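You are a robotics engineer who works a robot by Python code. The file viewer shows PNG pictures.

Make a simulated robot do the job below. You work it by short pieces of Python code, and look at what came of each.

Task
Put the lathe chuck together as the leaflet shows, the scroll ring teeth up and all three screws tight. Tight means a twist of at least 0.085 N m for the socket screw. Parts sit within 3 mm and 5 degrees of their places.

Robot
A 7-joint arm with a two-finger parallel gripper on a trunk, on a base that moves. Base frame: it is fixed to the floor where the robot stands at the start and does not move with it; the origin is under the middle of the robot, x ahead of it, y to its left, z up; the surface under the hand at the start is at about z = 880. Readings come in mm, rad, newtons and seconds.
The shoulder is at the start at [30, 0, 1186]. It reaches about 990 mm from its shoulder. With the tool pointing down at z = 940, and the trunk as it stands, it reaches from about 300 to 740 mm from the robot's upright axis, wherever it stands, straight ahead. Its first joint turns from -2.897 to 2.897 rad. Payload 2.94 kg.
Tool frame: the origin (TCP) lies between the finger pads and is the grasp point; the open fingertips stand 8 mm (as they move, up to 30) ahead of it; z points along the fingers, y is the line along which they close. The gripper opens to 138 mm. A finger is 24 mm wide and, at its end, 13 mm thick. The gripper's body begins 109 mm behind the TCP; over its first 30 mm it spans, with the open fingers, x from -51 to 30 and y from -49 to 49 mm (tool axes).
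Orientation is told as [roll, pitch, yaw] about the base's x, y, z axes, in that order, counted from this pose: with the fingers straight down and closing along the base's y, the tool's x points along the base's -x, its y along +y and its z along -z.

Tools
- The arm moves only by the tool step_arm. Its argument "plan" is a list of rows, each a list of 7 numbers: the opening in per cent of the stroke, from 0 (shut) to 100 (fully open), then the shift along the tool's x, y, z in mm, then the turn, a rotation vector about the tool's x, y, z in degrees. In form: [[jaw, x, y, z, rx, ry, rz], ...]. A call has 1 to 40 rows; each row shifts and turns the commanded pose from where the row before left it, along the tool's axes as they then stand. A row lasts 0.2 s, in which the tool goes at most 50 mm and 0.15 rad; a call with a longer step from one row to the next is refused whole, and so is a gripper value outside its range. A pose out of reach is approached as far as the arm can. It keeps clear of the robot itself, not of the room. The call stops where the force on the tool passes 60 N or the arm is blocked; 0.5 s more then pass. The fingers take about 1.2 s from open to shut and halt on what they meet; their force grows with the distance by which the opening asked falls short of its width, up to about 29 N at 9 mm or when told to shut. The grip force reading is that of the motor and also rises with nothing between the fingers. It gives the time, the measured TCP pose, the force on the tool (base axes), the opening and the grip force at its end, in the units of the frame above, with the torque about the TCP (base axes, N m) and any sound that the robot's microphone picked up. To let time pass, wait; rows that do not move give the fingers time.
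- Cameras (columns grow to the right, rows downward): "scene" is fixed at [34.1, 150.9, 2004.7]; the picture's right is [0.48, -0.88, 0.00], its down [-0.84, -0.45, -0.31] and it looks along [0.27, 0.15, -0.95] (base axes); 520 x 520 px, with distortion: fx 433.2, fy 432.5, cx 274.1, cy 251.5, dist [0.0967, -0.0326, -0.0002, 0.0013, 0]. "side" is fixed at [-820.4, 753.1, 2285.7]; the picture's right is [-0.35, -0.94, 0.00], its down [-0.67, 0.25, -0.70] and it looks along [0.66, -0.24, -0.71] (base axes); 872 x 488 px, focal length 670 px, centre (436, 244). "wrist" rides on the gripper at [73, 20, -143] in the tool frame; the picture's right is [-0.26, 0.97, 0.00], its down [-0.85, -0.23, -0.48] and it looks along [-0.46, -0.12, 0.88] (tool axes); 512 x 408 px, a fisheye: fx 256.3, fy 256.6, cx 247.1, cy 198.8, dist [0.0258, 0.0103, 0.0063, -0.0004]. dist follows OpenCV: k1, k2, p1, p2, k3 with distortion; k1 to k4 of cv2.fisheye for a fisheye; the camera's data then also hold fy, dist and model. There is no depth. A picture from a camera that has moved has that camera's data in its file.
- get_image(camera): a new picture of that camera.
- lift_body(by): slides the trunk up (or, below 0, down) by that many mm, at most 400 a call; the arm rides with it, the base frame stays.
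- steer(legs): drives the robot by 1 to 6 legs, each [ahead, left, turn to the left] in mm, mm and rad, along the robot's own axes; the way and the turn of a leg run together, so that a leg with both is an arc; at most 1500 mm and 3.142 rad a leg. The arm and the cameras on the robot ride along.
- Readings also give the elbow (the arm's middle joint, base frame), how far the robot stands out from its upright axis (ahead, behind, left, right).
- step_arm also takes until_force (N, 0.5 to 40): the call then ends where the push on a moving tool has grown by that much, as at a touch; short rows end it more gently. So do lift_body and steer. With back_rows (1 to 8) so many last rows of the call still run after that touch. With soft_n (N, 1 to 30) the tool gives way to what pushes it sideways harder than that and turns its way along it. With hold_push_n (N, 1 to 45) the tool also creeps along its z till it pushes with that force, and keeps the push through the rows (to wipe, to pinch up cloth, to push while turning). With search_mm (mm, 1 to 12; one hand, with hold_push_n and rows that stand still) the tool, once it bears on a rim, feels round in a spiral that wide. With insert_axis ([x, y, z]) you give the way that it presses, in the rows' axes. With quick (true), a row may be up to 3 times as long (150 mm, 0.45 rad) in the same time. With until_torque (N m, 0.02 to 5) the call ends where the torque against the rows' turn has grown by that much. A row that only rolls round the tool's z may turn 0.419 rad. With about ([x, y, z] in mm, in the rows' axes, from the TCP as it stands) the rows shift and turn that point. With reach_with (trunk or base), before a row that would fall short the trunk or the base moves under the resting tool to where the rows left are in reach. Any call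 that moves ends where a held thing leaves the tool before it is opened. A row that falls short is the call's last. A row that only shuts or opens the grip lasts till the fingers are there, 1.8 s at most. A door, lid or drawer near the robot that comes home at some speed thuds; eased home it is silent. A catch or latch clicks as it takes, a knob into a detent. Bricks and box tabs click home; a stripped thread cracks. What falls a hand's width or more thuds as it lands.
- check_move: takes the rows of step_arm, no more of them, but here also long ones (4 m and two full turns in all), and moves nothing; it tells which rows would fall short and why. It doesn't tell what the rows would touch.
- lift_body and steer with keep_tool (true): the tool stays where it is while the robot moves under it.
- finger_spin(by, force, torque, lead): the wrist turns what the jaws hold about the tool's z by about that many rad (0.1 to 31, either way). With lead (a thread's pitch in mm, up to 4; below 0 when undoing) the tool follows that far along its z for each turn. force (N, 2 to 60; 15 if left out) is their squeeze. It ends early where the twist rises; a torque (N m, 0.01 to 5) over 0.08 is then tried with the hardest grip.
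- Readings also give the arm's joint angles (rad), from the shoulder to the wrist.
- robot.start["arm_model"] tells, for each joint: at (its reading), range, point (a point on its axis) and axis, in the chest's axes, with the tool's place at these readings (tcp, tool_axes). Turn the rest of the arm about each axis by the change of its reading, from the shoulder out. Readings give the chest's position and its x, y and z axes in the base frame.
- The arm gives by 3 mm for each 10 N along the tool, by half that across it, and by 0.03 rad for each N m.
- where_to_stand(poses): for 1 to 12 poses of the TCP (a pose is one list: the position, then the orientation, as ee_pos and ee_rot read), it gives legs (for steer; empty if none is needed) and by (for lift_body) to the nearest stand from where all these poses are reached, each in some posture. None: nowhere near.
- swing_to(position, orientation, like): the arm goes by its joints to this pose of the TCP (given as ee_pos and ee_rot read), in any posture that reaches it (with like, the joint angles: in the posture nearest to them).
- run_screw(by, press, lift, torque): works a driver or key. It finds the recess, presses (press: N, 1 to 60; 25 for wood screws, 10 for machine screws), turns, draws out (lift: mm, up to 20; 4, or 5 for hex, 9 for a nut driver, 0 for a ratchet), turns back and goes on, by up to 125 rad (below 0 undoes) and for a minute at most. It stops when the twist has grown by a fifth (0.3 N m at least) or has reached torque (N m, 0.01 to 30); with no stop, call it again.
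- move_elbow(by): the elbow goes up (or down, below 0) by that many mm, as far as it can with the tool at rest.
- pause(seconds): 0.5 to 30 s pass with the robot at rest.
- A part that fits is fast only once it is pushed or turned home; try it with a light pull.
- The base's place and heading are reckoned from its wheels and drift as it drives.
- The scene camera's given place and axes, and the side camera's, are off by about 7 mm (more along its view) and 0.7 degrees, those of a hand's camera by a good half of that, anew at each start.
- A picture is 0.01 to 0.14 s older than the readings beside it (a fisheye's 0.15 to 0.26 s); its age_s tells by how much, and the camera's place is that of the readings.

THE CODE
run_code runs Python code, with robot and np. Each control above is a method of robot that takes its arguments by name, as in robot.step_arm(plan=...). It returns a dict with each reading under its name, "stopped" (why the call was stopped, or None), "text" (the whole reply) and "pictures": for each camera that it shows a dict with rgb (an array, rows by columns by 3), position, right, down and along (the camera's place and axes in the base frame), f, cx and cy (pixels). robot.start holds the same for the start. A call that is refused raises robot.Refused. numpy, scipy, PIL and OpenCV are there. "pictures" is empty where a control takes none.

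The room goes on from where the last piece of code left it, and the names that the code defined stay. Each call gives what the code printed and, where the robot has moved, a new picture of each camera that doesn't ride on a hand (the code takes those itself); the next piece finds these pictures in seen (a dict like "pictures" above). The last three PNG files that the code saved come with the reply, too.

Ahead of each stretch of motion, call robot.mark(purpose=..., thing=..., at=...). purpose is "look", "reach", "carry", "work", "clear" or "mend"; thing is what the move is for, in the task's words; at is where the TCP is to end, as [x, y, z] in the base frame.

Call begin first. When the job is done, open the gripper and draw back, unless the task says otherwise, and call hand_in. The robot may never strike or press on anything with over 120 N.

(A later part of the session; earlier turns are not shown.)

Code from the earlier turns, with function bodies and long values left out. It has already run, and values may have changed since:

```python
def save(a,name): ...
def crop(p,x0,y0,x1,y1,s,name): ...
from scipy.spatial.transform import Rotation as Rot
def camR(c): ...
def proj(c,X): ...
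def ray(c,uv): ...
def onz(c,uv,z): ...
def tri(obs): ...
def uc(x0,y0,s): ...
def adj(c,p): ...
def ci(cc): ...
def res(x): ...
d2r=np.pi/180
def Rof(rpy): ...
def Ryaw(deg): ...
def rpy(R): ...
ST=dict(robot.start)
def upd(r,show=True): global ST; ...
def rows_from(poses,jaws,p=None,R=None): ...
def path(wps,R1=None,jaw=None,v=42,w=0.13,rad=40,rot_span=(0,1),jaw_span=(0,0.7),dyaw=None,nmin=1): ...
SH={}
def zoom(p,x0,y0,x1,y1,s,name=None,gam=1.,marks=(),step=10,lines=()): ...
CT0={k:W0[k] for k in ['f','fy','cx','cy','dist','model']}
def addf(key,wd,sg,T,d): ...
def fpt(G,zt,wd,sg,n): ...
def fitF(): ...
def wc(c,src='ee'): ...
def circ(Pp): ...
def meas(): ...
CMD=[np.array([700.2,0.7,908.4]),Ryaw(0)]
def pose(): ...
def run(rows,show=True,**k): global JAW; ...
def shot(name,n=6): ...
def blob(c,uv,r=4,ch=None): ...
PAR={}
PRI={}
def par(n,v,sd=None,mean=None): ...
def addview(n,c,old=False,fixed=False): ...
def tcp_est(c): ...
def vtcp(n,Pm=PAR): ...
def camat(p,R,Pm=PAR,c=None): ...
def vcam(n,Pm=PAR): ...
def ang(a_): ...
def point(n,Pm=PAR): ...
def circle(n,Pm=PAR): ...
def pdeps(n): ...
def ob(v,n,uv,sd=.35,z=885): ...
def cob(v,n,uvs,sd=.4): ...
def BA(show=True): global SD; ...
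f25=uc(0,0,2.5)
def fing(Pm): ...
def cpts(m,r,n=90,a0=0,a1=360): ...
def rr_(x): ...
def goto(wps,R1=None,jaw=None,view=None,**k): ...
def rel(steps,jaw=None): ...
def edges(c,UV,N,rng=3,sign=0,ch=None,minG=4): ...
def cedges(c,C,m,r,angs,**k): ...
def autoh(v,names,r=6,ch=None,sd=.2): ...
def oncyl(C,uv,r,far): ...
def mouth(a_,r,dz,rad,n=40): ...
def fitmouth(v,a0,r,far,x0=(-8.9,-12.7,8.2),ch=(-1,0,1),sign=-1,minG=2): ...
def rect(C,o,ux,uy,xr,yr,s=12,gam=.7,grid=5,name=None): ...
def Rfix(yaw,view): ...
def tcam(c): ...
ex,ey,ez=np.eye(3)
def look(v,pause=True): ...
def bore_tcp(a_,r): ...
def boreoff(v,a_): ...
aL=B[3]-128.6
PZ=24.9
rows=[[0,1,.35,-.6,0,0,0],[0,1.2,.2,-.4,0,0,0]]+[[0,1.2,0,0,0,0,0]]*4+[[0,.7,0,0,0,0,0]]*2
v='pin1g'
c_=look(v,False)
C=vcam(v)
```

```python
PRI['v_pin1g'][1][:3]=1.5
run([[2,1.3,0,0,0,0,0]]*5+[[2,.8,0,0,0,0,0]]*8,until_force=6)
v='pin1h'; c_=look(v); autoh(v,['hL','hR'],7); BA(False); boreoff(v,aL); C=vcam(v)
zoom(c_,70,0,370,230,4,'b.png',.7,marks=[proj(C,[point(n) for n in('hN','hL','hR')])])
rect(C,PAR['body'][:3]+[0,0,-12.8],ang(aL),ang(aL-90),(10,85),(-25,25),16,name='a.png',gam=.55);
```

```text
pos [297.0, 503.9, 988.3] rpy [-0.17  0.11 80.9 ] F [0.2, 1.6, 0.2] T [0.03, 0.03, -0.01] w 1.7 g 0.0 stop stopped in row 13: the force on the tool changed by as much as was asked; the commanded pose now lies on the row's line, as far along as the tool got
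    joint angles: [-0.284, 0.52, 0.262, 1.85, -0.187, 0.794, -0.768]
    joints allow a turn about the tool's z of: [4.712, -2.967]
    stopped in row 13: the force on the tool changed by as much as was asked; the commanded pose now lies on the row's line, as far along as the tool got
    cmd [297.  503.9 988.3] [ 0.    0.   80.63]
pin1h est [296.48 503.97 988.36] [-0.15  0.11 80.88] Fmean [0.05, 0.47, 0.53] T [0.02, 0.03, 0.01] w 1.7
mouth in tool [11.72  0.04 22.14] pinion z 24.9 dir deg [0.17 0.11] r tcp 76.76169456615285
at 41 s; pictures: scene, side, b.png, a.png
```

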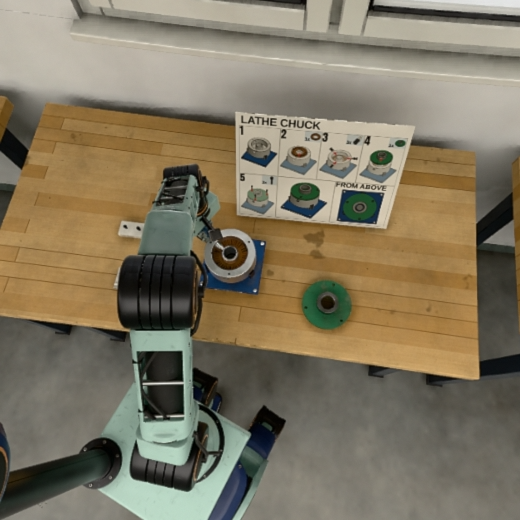

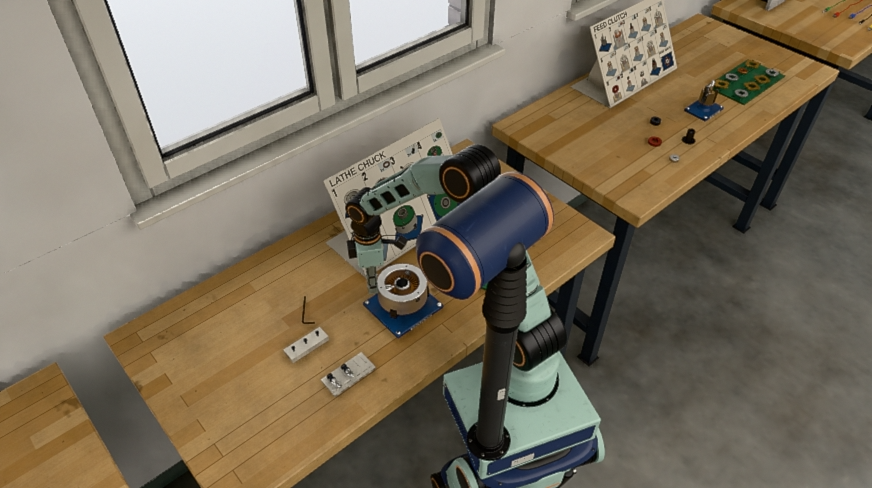

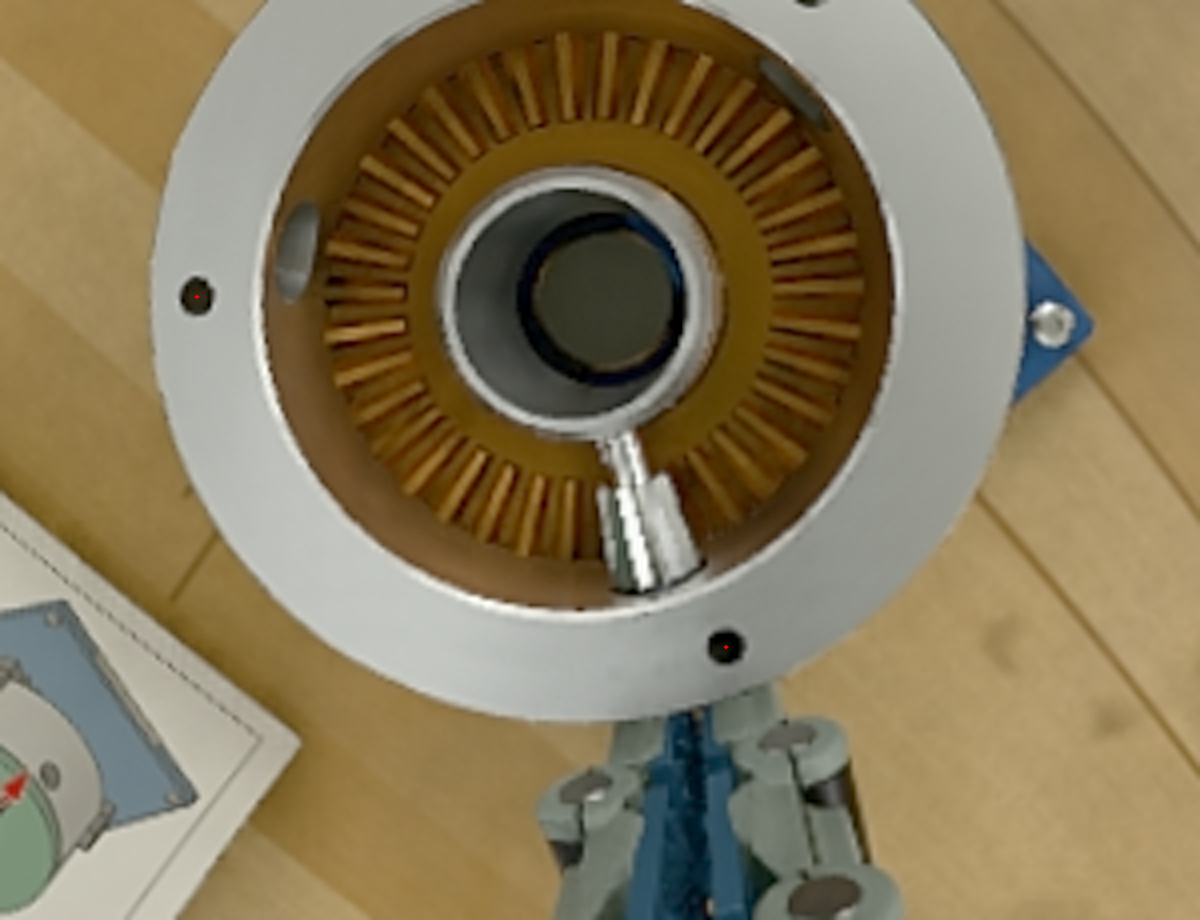

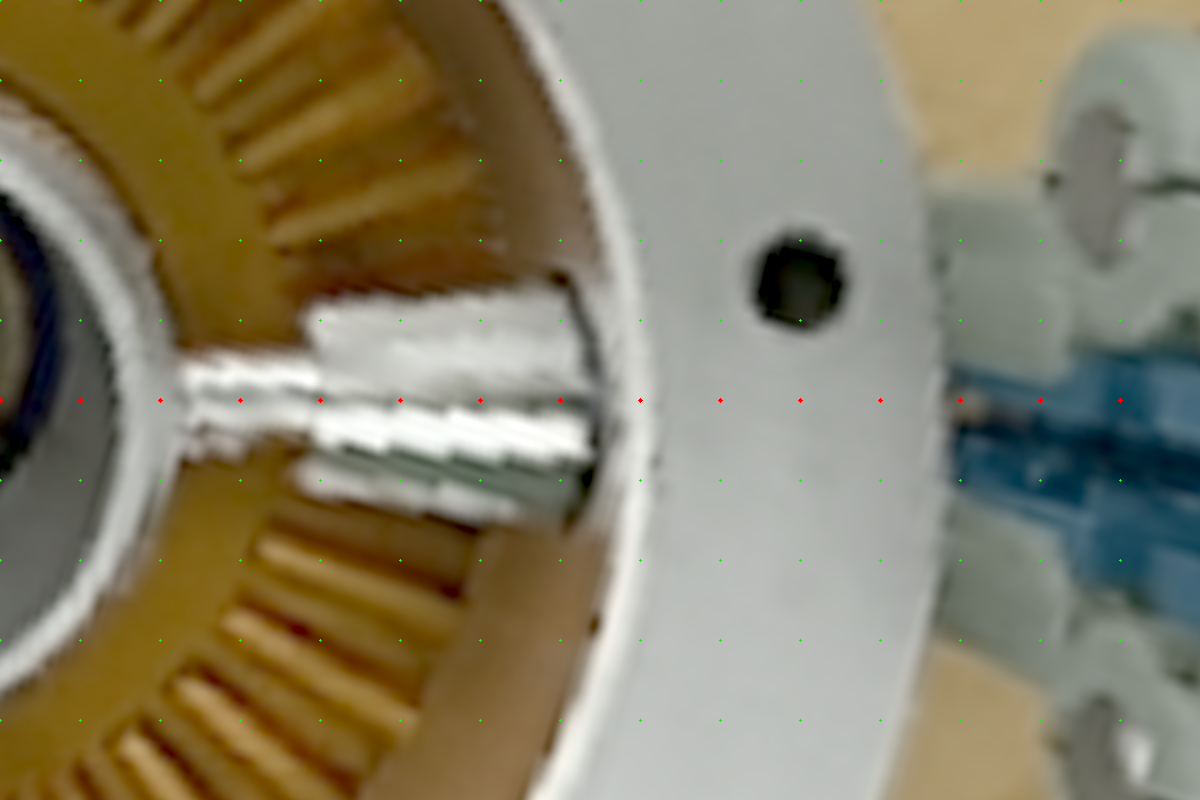

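```python
BA(); CT=adj(CT0,PAR['he']); B=PAR['body']
G1=vtcp('pin1c')[0]; print(G1,[point(n) for n in('p1','p2','p3')])
def grasp_tcp(n): d=point(n)-point('p1'); d[2]=0; return vtcp('pin1c')[0]+d
tp=grasp_tcp('p2'); p=CMD[0]
robot.mark(purpose='reach',thing='second pinion',at=list(map(float,tp)))
RP=Rof(np.array([.2,0,20.5])*d2r)
goto([p+30*ang(aL),tp+[0,0,60],tp+[0,0,2.5]],RP,21,rad=35,rot_span=(.1,.85),jaw_span=(.15,1),v=30)
v='pin2a'; c_=look(v); print(tp)
rect(tcam(c_),[0,0,vtcp(v)[0][2]-G1[2]+25.6],-ex,-ey,(-60,15),(-25,25),16,name='a.png')
zoom(c_,130,65,360,230,5,'b.png',marks=[proj(vcam(v),[point(n) for n in('rk0','rk1','rk2','rk3')])]);
```

```text
chi2 191.8 684 he [-0.04 -2.46  3.01  0.08  0.2   0.13] [0.2  0.38 0.68 0.08 0.07 0.03] cam [  73.82   19.75 -138.48]
  drift [ 0.04 -1.94  0.06  0.  ] [0.85 1.3  0.35 0.  ]
  body [284.06 428.26 978.96 209.31] [0.27 0.21 0.71 0.06]
  rh [56.02] [0.11]
  Ro [64.78] [0.16]
  Ri [46.74] [0.11]
  cov [303.71 155.01 890.42   7.95] [0.55 0.62 1.02 0.13]
  zhub [20.35] [0.58]
  Rhub [27.8] [0.24]
[164.48 594.28 921.16] [array([150.32, 589.01, 896.47]), array([135.54, 627.8 , 897.24]), array([120.75, 666.81, 897.48])]
pos [149.0, 633.5, 922.7] rpy [-0.52  0.   20.74] F [-0.2, 0.1, -0.3] T [0.0, 0.01, 0.0] w 28.8 g 0.0 stop None
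    joint angles: [-0.876, 0.581, 0.049, 1.974, -0.061, 0.592, 0.607]
    joints allow a turn about the tool's z of: [3.316, -4.538]
    cmd [149.7  633.07 923.66] [ 0.2  0.  20.5]
pin2a est [149.47 633.22 923.52] [-0.39 -0.1  20.79] Fmean [-0.11, 0.18, -0.24] T [0.0, 0.02, -0.01] w 28.8
[149.7  633.07 921.16]
at 44 s; pictures: scene, side, a.png, b.png
```

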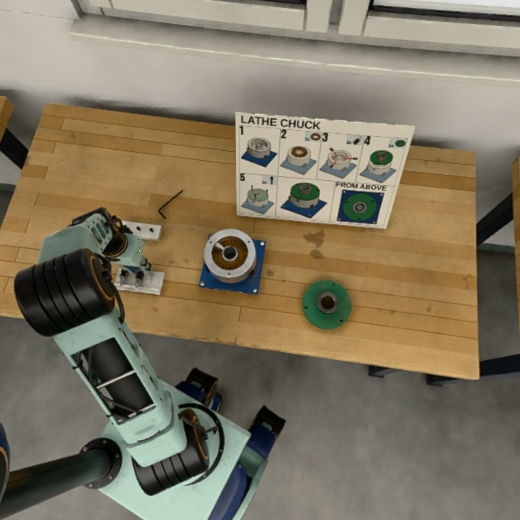

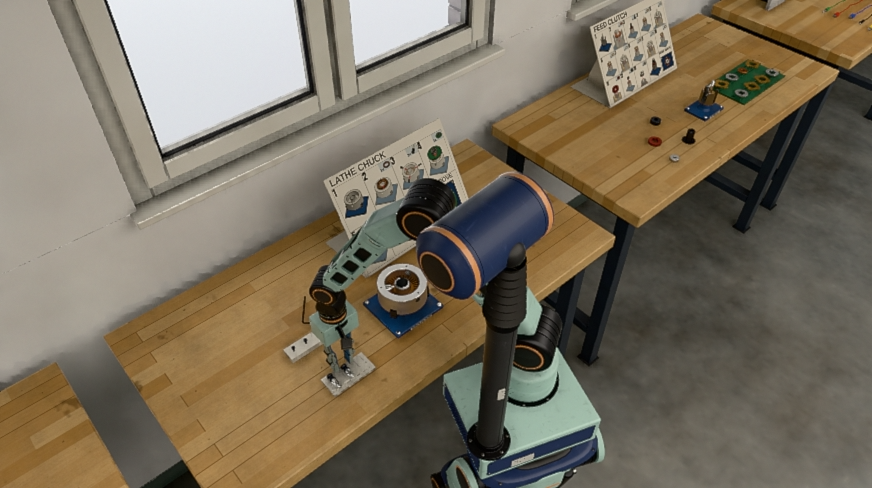

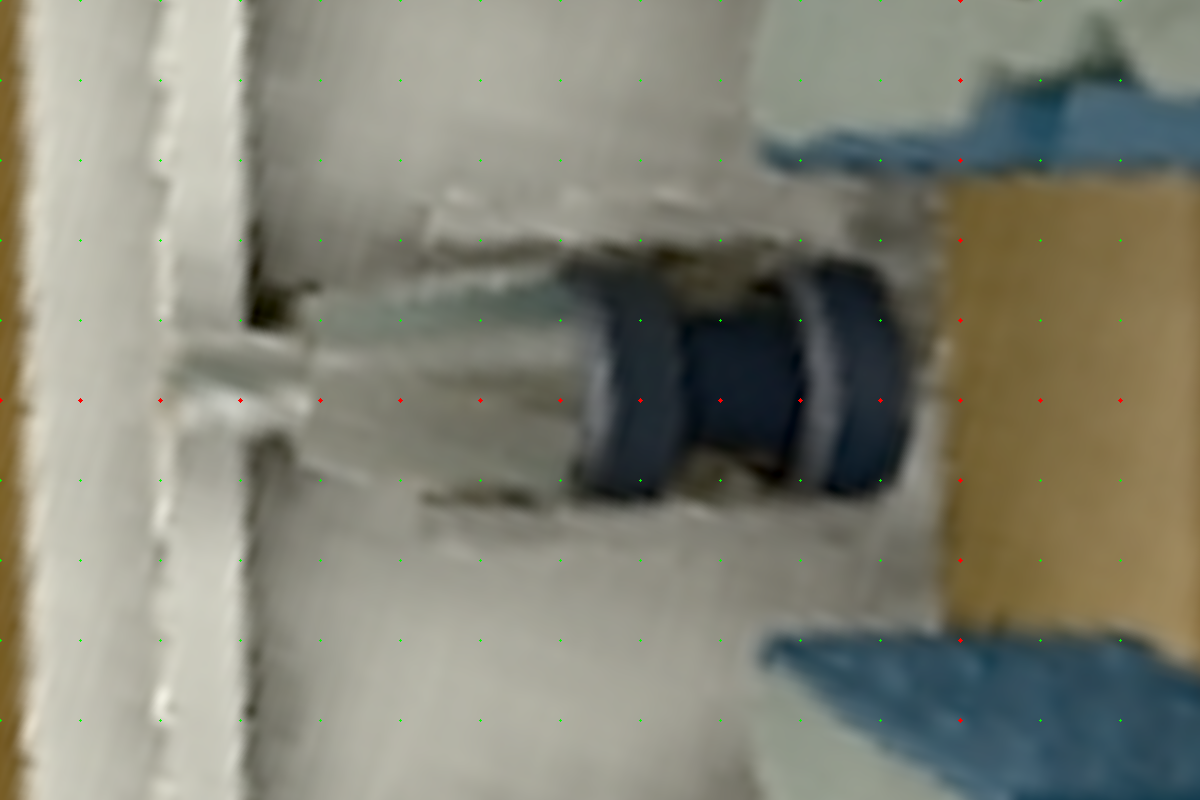

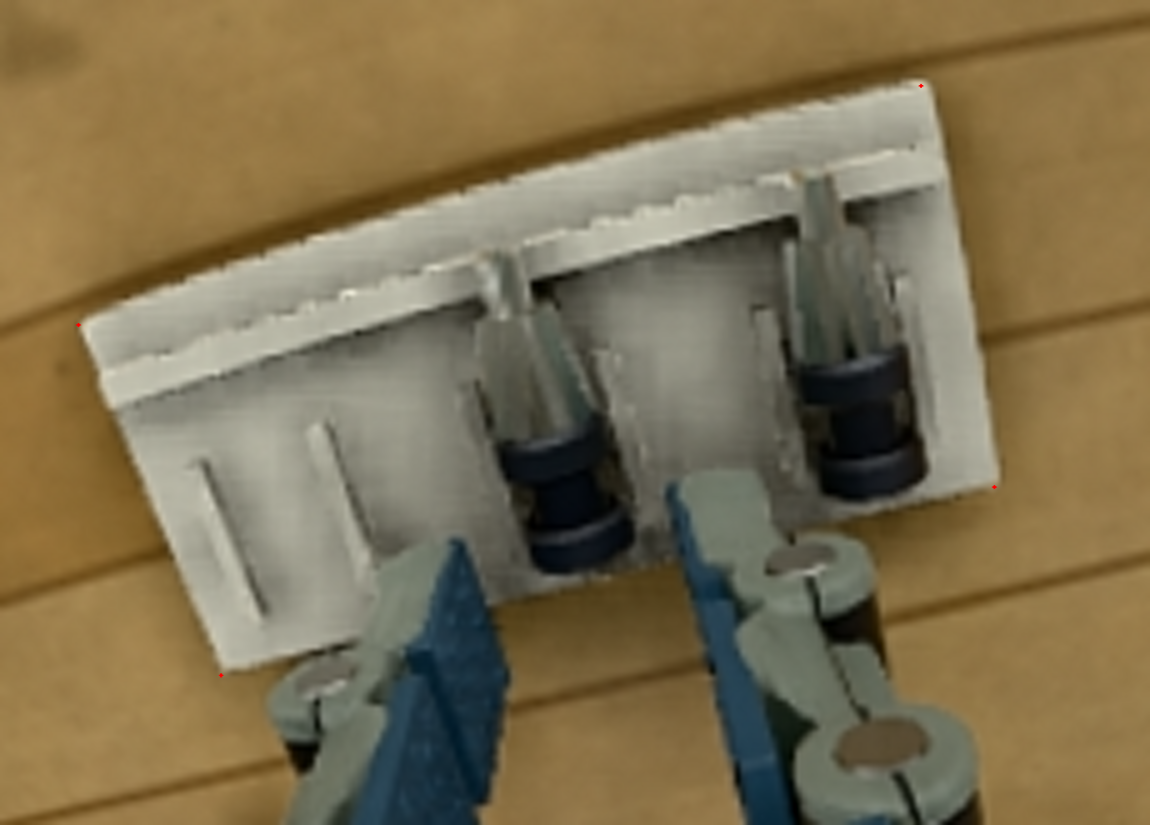

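```python
t=uc(130,65,5)
for n,q in dict(rk0=(80,323),rk1=(929,80),rk2=(1001,483),rk3=(226,673)).items(): ob('pin2a',n,t(*q),.45)
run([[16,0,.9,2.4,0,0,0],[0,0,0,0,0,0,0]])
v='pin2b'; c_=look(v)
rect(tcam(c_),[0,0,25.6],-ex,-ey,(-60,15),(-25,25),16,name='a.png')
zoom(c_,130,65,360,230,5,'b.png',marks=[proj(vcam(v),[point(n) for n in('rk0','rk1','rk2','rk3')])]);
PZ=25.7; aN=B[3]-8.6; p=CMD[0]
rowsN=path([[p[0],p[1],990],bore_tcp(aN,160),bore_tcp(aN,119)],Ryaw(aN),0,rad=40,rot_span=(.1,.95),v=30,w=.145,dyaw=180)
print(len(rowsN),np.abs(np.array(rowsN)).max(0),robot.check_move(plan=rowsN[:39]+[[0,43,0,0,0,0,0]])['text'])
```

```text
pos [149.1, 634.1, 921.5] rpy [-0.4   0.   20.86] F [-0.1, 0.6, 1.3] T [-0.21, -0.05, -0.02] w 19.6 g 28.8 stop None
    joint angles: [-0.876, 0.588, 0.051, 1.974, -0.061, 0.585, 0.606]
    joints allow a turn about the tool's z of: [3.316, -4.538]
    cmd [149.39 633.92 921.26] [ 0.2  0.  20.5]
pin2b est [149.24 633.44 920.58] [-0.46 -0.04 20.81] Fmean [-0.59, 1.8, 1.04] T [0.01, 0.02, -0.01] w 16.0
28 [ 0.   13.22 13.07 13.23  0.01  0.03  8.18] every row is in reach
at 46 s; pictures: scene, side, a.png, b.png
```

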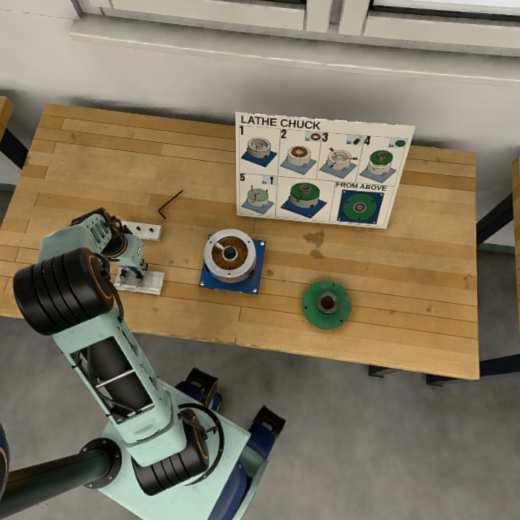

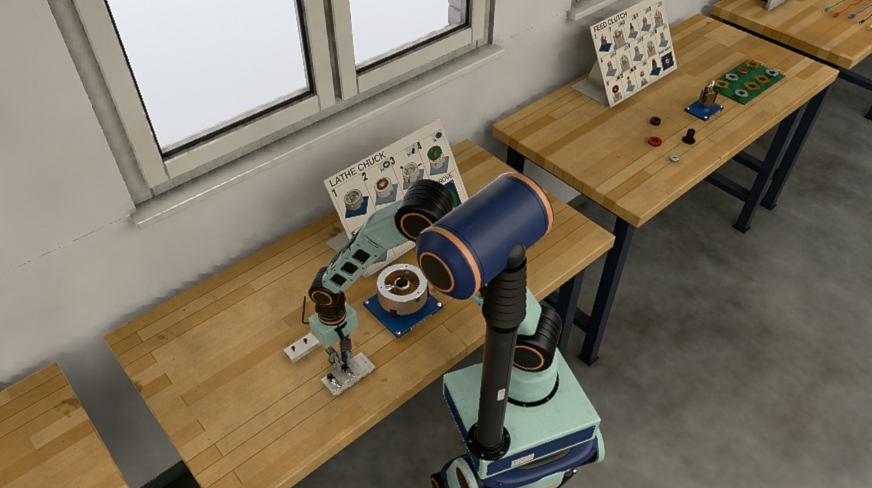

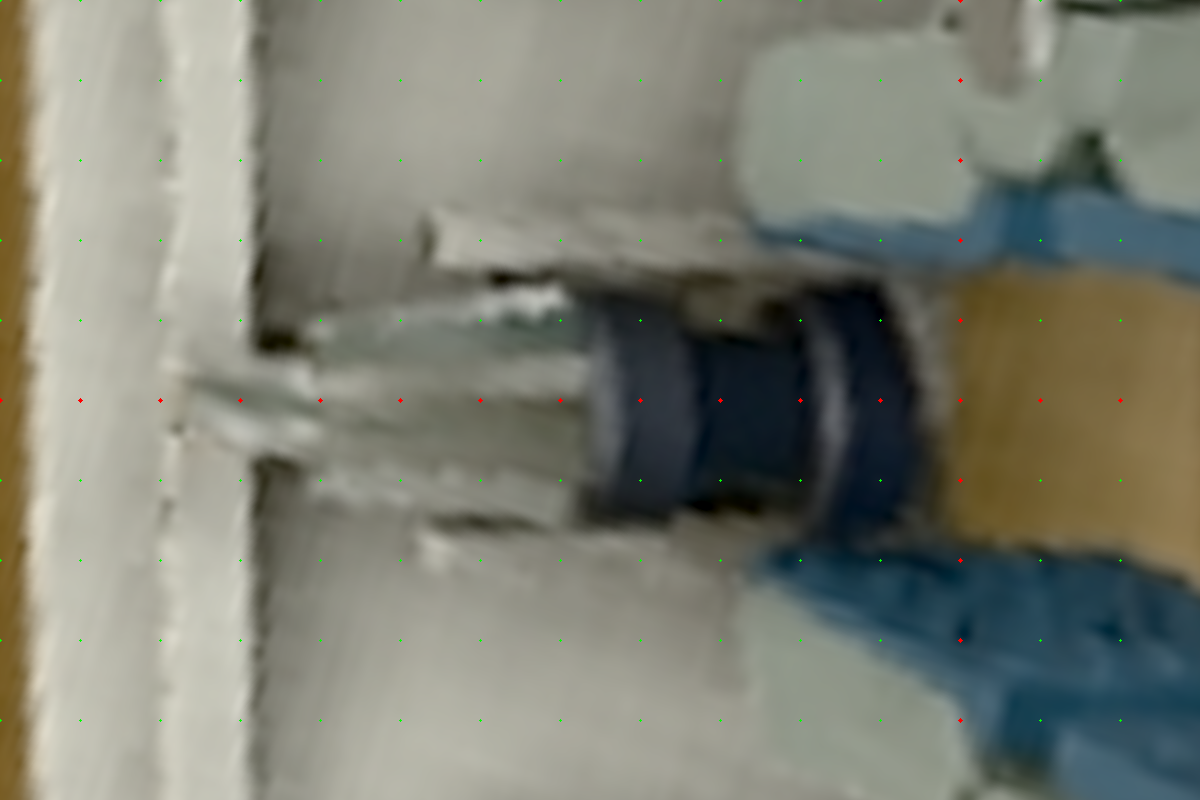

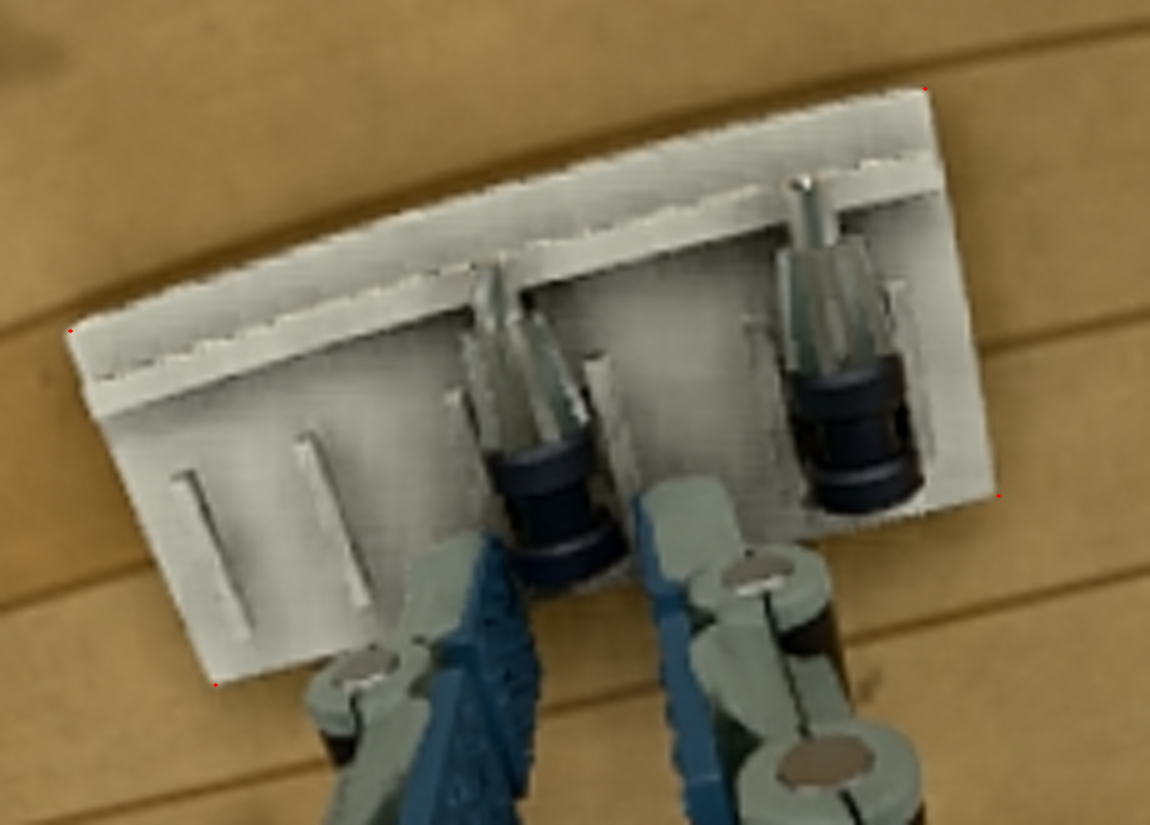

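```python
v='pin2c'; c_=look(v)
rect(tcam(c_),[0,0,25.6],-ex,-ey,(-60,15),(-25,25),16,name='a.png')
zoom(c_,130,65,360,230,5,'b.png',marks=[proj(vcam(v),[point(n) for n in('rk0','rk1','rk2','rk3')])]);
```

```text
pin2c est [149.   633.81 920.59] [-0.35 -0.09 20.8 ] Fmean [-0.19, 0.18, 0.02] T [-0.03, 0.04, -0.01] w 16.0
at 46 s; pictures: scene, side, a.png, b.png
```

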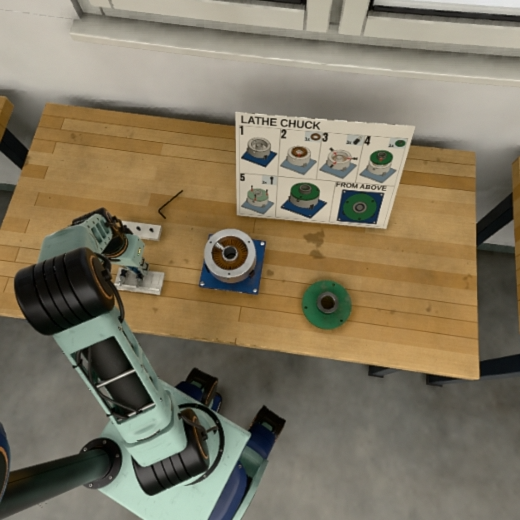

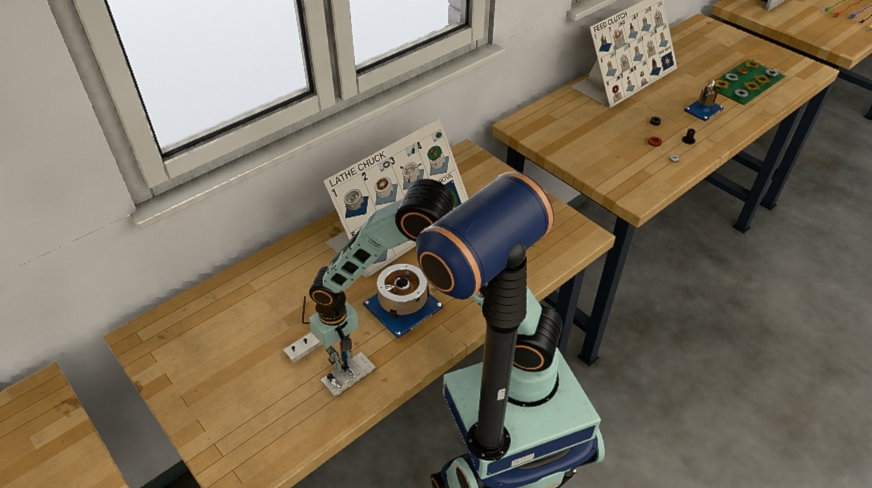

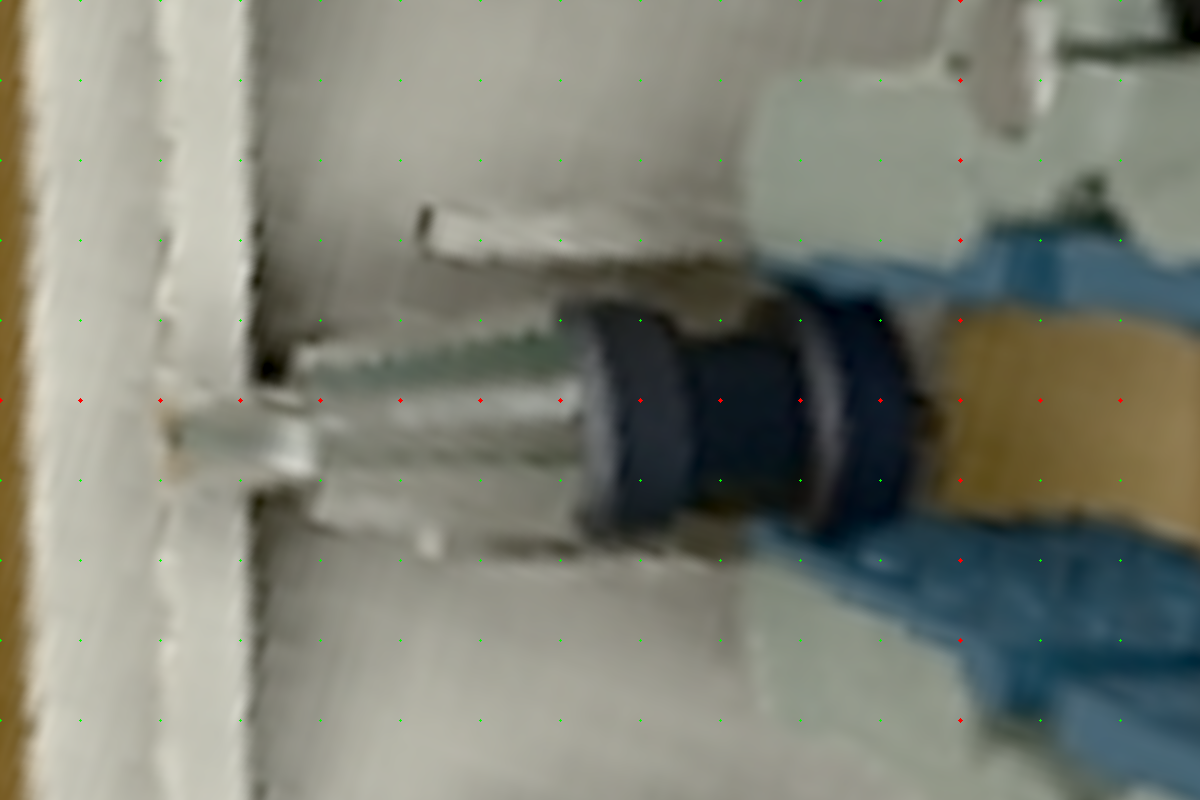

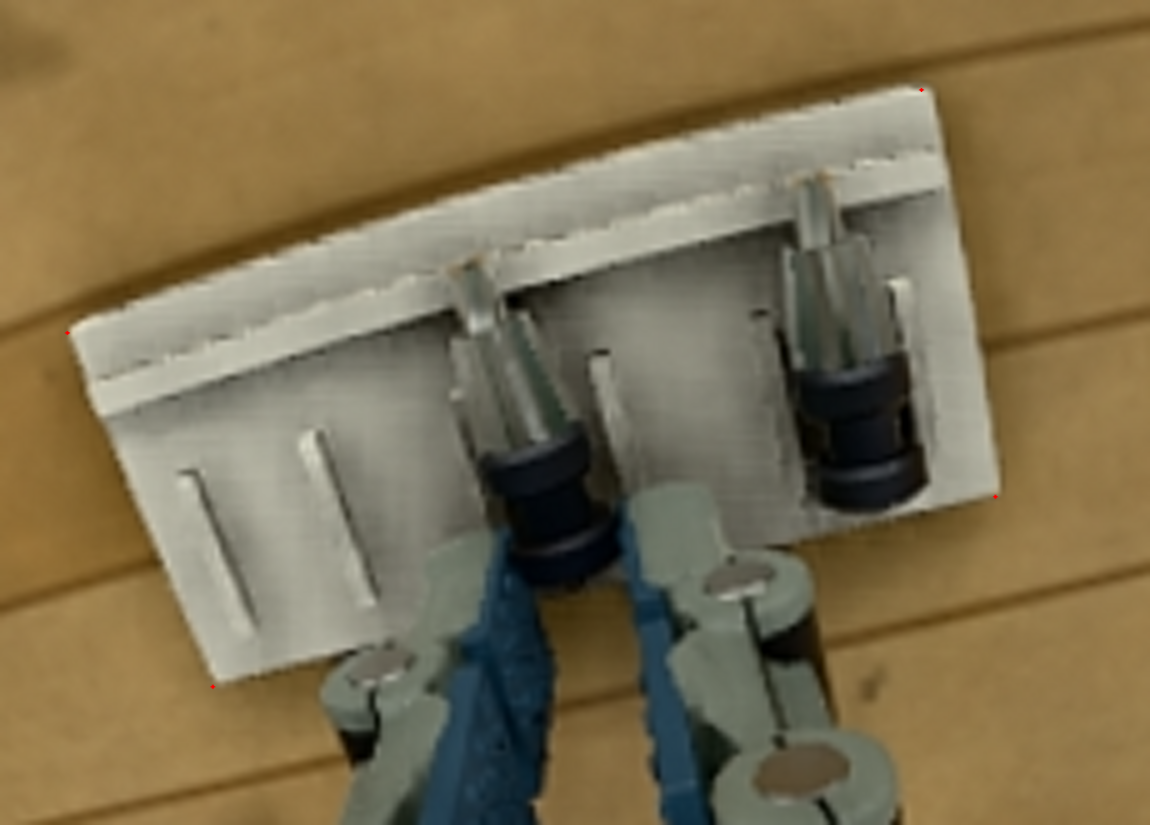

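```python
t=uc(130,65,5)
for n,q in dict(rk0=(69,331),rk1=(932,85),rk2=(1002,492),rk3=(218,685)).items(): ob('pin2c',n,t(*q),.45)
BA(False); print(vtcp('pin2c')[0],vtcp('pin1c')[0]); PZ=25.75+vtcp('pin2c')[0][2]-vtcp('pin1c')[0][2]
robot.mark(purpose='carry',thing='second pinion',at=list(map(float,bore_tcp(aN,77))))
p=CMD[0]
run(path([[p[0],p[1],990],bore_tcp(aN,160),bore_tcp(aN,120)],Ryaw(aN-1.5),0,rad=40,rot_span=(.1,.95),v=30,w=.145,dyaw=178.5))
v='pin2d'; c_=look(v); C=vcam(v)
zoom(c_,0,0,512,408,2.5,'b.png',.8,marks=[proj(C,[point(n) for n in('hN','hL','hR','bNL','bNR','bFR','c0','c1','c2')])],lines=[proj(C,cpts(*circle('bi'))),proj(C,cpts(*circle('bo')))])
rect(tcam(c_),[0,0,PZ],-ex,-ey,(-60,15),(-25,25),16,name='a.png');
```

```text
[149.2  633.45 920.47] [164.28 594.42 921.24]
pos [172.5, 386.3, 993.1] rpy [   0.52    0.   -160.6 ] F [1.1, -0.1, 0.1] T [-0.02, 0.02, 0.0] w 16.0 g 29.2 stop None
    joint angles: [0.173, 0.185, 0.56, 2.388, -0.192, 0.606, -2.943]
    joints allow a turn about the tool's z of: [6.283, -1.047]
    cmd [171.85 385.83 991.13] [   0.      0.   -160.79]
pin2d est [171.66 385.44 993.21] [   0.62    0.08 -160.61] Fmean [-0.44, 0.26, -0.59] T [0.0, 0.0, 0.02] w 16.0
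at 52 s; pictures: scene, side, b.png, a.png
```

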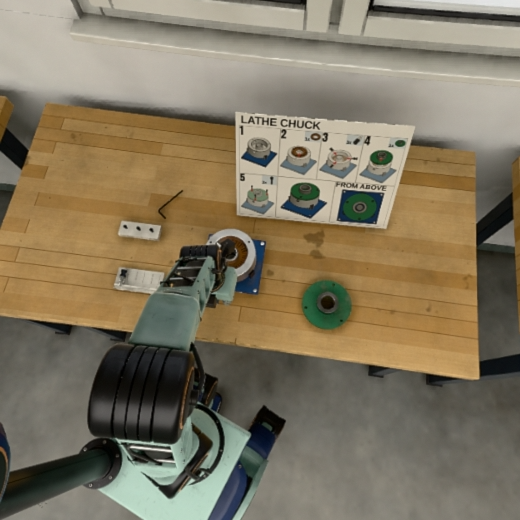

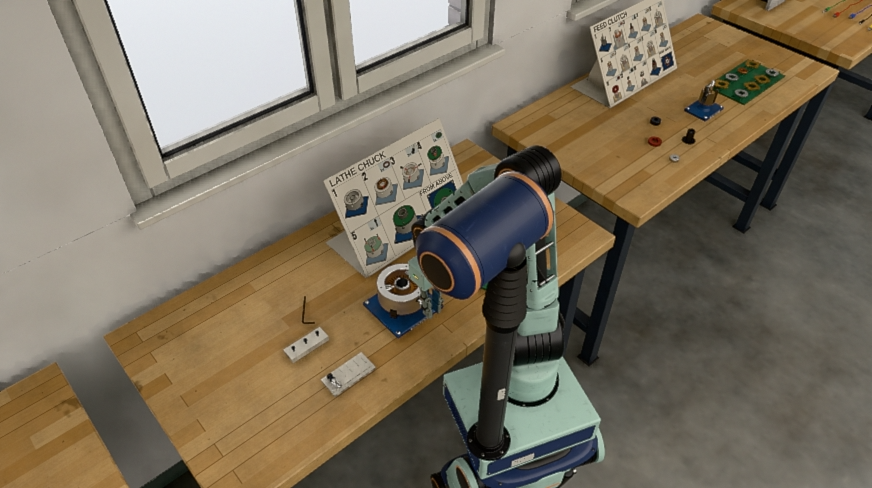

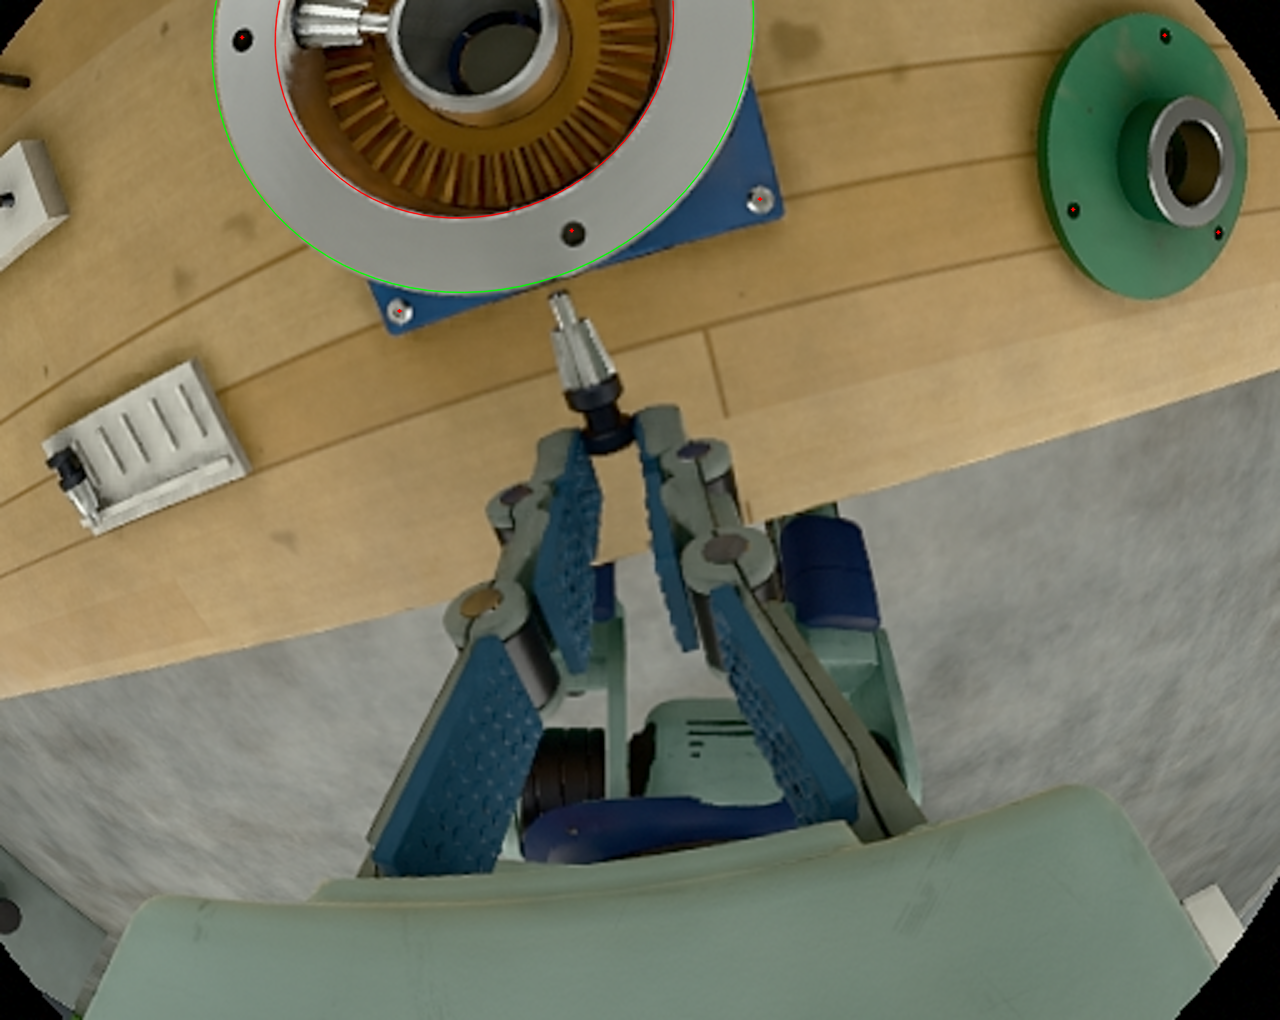

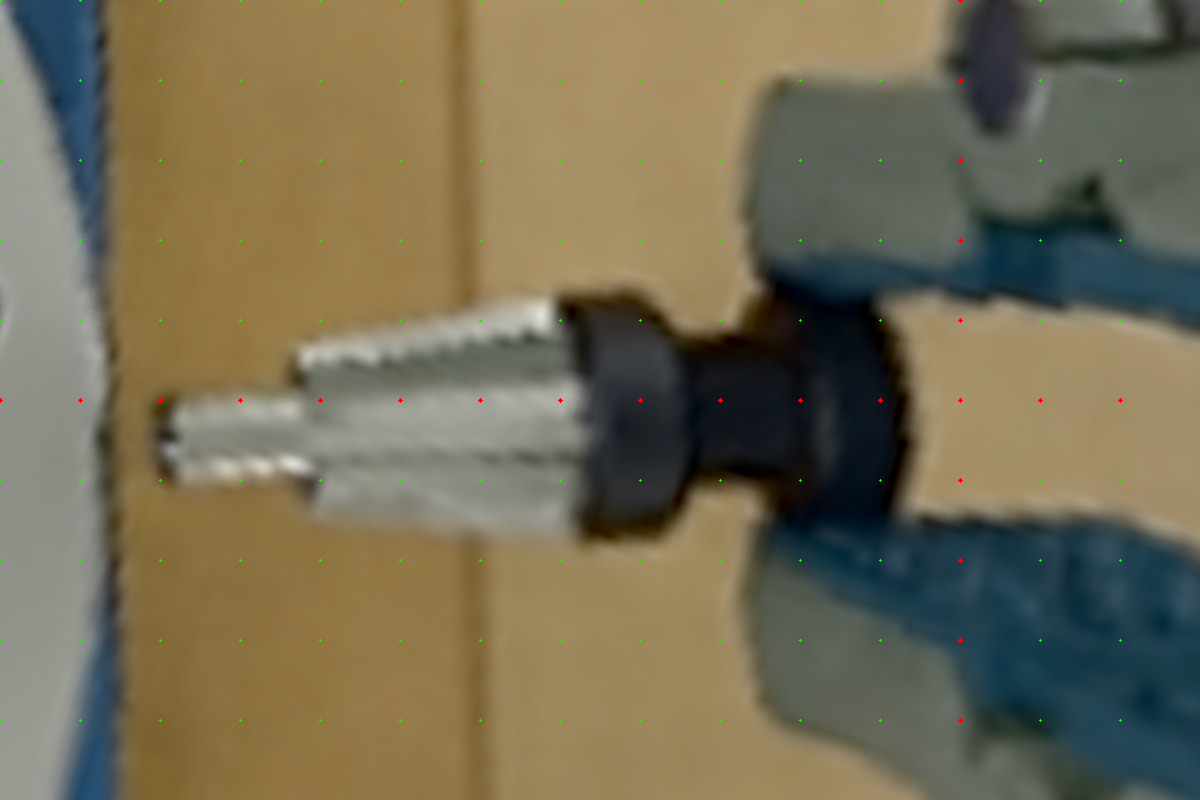

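```python
v='pin2d'; c_=SH[v]
autoh(v,['hL','hN'],7); autoh(v,['c0','c1','c2'],3.5,1); ob(v,'bNL',f25(400,312),.7); ob(v,'bNR',f25(761,200),.7)
ob(v,'rk1',f25(94,535),.8); ob(v,'rk2',f25(42,443),.8)
BA(False); cob(v,'bo',cedges(c_,vcam(v),*circle('bo'),np.arange(120,260,8),rng=2,ch=(-1,0,1)),.5)
BA(); CT=adj(CT0,PAR['he']); B=PAR['body']; aN=B[3]-8.6; boreoff(v,aN)
def insert_rows(v,a_,skew,y0,pz,rs,nblend=3):
    """rows that bring the held pinion on to the bore's axis and feed it to TCP radii rs"""
    p,R=vtcp(v); R1=Ryaw(a_+skew); out=[]; rv=Rot.from_matrix(R.T@R1).as_rotvec()
    def ideal(r): return PAR['body'][:3]+r*ang(a_)+[0,0,-12.8]-R1@np.array([0,y0,pz])
    r0=(p-PAR['body'][:3])@ang(a_); e=p-ideal(r0)
    for i,r in enumerate(rs):
        u=min(1,(i+1)/nblend); out.append((ideal(r)+e*(1-u),R@Rot.from_rotvec(rv*u).as_matrix()))
    return rows_from(out,[0]*len(out),p,R)
rows=insert_rows(v,aN,-3.4,0.3,PZ,[118,115,112,109]+list(np.arange(107,92,-2.)))
print(np.array(rows)[:6])
run(rows,until_force=5)
v='pin2e'; c_=look(v); autoh(v,['hL','hN'],7); autoh(v,['c0','c1','c2'],3.5,1); BA(False); boreoff(v,aN); C=vcam(v)
rect(C,PAR['body'][:3]+[0,0,-12.8],ang(aN),ang(aN-90),(25,100),(-25,25),16,name='a.png',gam=.55);
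```

```text
chi2 235.7 760 he [-0.08 -2.69  2.43  0.02  0.21  0.14] [0.16 0.34 0.61 0.06 0.05 0.03] cam [  74.29   19.84 -138.88]
  drift [-0.11 -2.61  0.11  0.  ] [0.81 1.23 0.34 0.  ]
  body [283.87 428.08 979.25 209.29] [0.21 0.17 0.66 0.06]
  rh [56.09] [0.1]
  Ro [64.87] [0.14]
  Ri [46.8] [0.1]
  cov [303.76 154.63 890.36   7.97] [0.39 0.55 0.83 0.11]
  zhub [20.4] [0.58]
  Rhub [27.83] [0.24]
mouth in tool [54.57 -1.6  26.69] pinion z 24.97 dir deg [-1.31  0.03] r tcp 119.60864665543427
[[ 0.    1.61 -0.17  0.56  0.2  -0.02  0.7 ]
 [ 0.    3.   -0.23  0.56  0.2  -0.02  0.7 ]
 [ 0.    3.   -0.27  0.56  0.2  -0.02  0.7 ]
 [ 0.    2.99 -0.18 -0.    0.    0.    0.  ]
 [ 0.    2.   -0.12 -0.    0.    0.    0.  ]
 [ 0.    2.   -0.12 -0.    0.    0.    0.  ]]
pos [196.2, 396.0, 990.3] rpy [   0.11   -0.11 -162.61] F [0.1, -0.5, 0.0] T [0.0, -0.02, 0.02] w 16.0 g 29.2 stop None
    joint angles: [0.147, 0.257, 0.539, 2.307, -0.227, 0.628, -2.88]
    joints allow a turn about the tool's z of: [6.283, -0.873]
    cmd [196.65 395.53 989.43] [  -0.61   -0.07 -162.88]
pin2e est [195.36 395.17 990.23] [   0.15   -0.14 -162.66] Fmean [-0.08, 0.07, -0.23] T [0.03, 0.01, 0.01] w 16.0
mouth in tool [28.64 -1.28 23.26] pinion z 24.97 dir deg [-3.33 -0.13] r tcp 93.61755254971087
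at 56 s; pictures: scene, side, a.png
```

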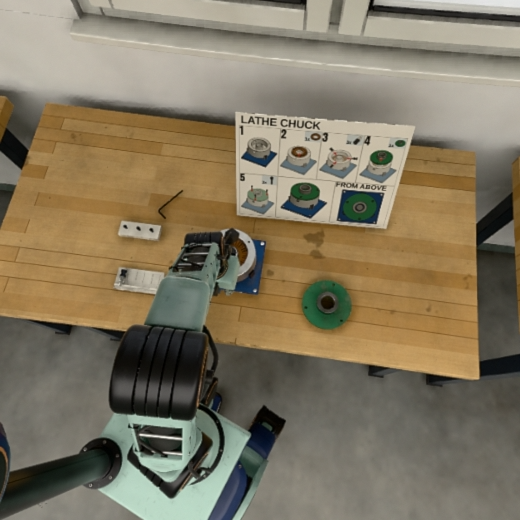

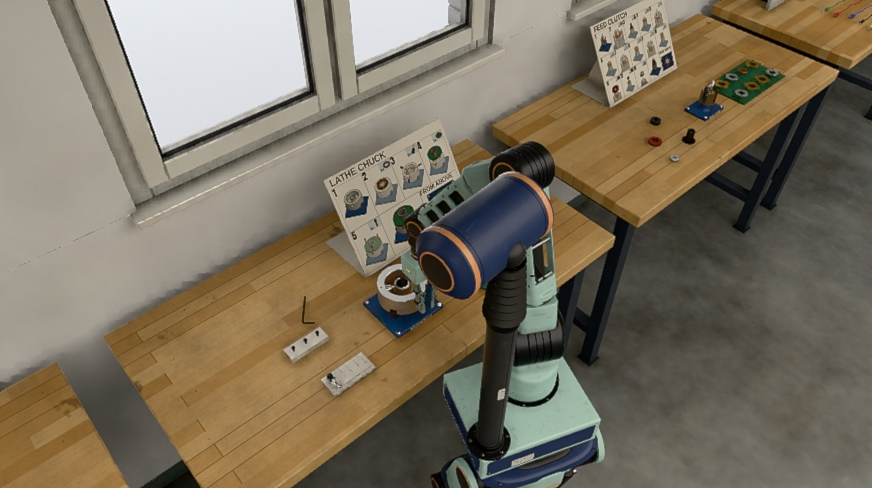

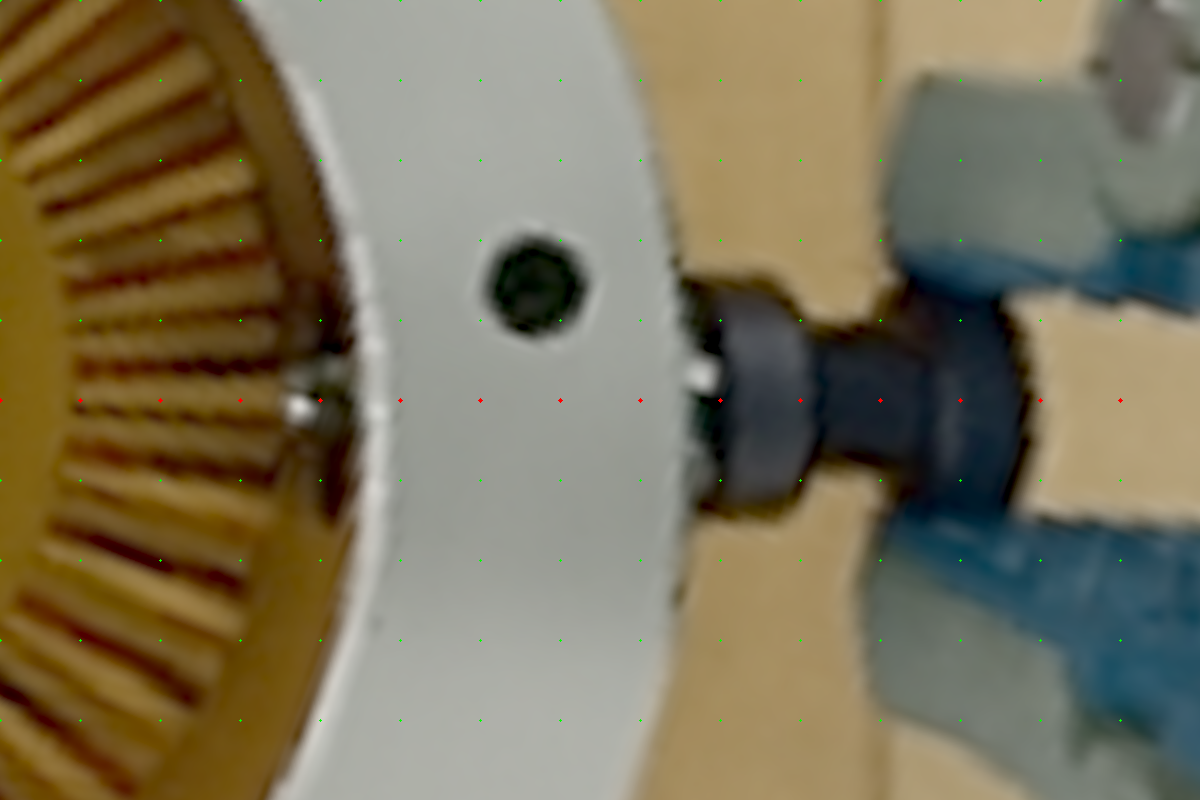

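```python
q,_=boreoff('pin1f',aL); PZ=q[2]+vtcp('pin2c')[0][2]-vtcp('pin1c')[0][2]; print(PZ)
rows=insert_rows('pin2e',aN,-3.4,0.35,PZ-.4,list(np.arange(92.5,77,-1.25)),2); print(np.array(rows)[:3])
run(rows,until_force=6)
v='pin2f'; c_=look(v); autoh(v,['hL','hN'],7); autoh(v,['c0','c1','c2'],3.5,1); BA(False); boreoff(v,aN); C=vcam(v); print('Ftool',CMD[1].T@ST['mean force'])
rect(C,PAR['body'][:3]+[0,0,-12.8],ang(aN),ang(aN-90),(15,90),(-25,25),16,name='a.png',gam=.55);
```

```text
mouth in tool [13.77 -0.14 25.27] pinion z 24.97 dir deg [0.18 0.27] r tcp 78.88809390697172
24.47703314397768
[[ 0.    1.13 -0.03 -0.38  0.05  0.06  0.03]
 [ 0.    1.26 -0.04 -0.38  0.05  0.06  0.03]
 [ 0.    1.25 -0.07  0.    0.    0.    0.  ]]
pos [211.1, 401.1, 990.3] rpy [  -0.34   -0.17 -162.66] F [0.0, 0.5, -0.9] T [0.01, 0.0, -0.02] w 16.0 g 28.7 stop None
    joint angles: [0.141, 0.29, 0.536, 2.257, -0.232, 0.651, -2.88]
    joints allow a turn about the tool's z of: [6.283, -0.873]
    cmd [211.8  401.09 990.2 ] [  -0.72    0.05 -162.94]
pin2f est [210.88 401.1  990.43] [  -0.32   -0.15 -162.66] Fmean [0.25, -0.51, -0.38] T [0.01, 0.0, 0.02] w 16.0
mouth in tool [12.87 -0.   24.05] pinion z 24.48 dir deg [-3.36 -0.13] r tcp 77.79319414524728
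Ftool [0.09 0.57 0.37]
at 59 s; pictures: scene, side, a.png
```

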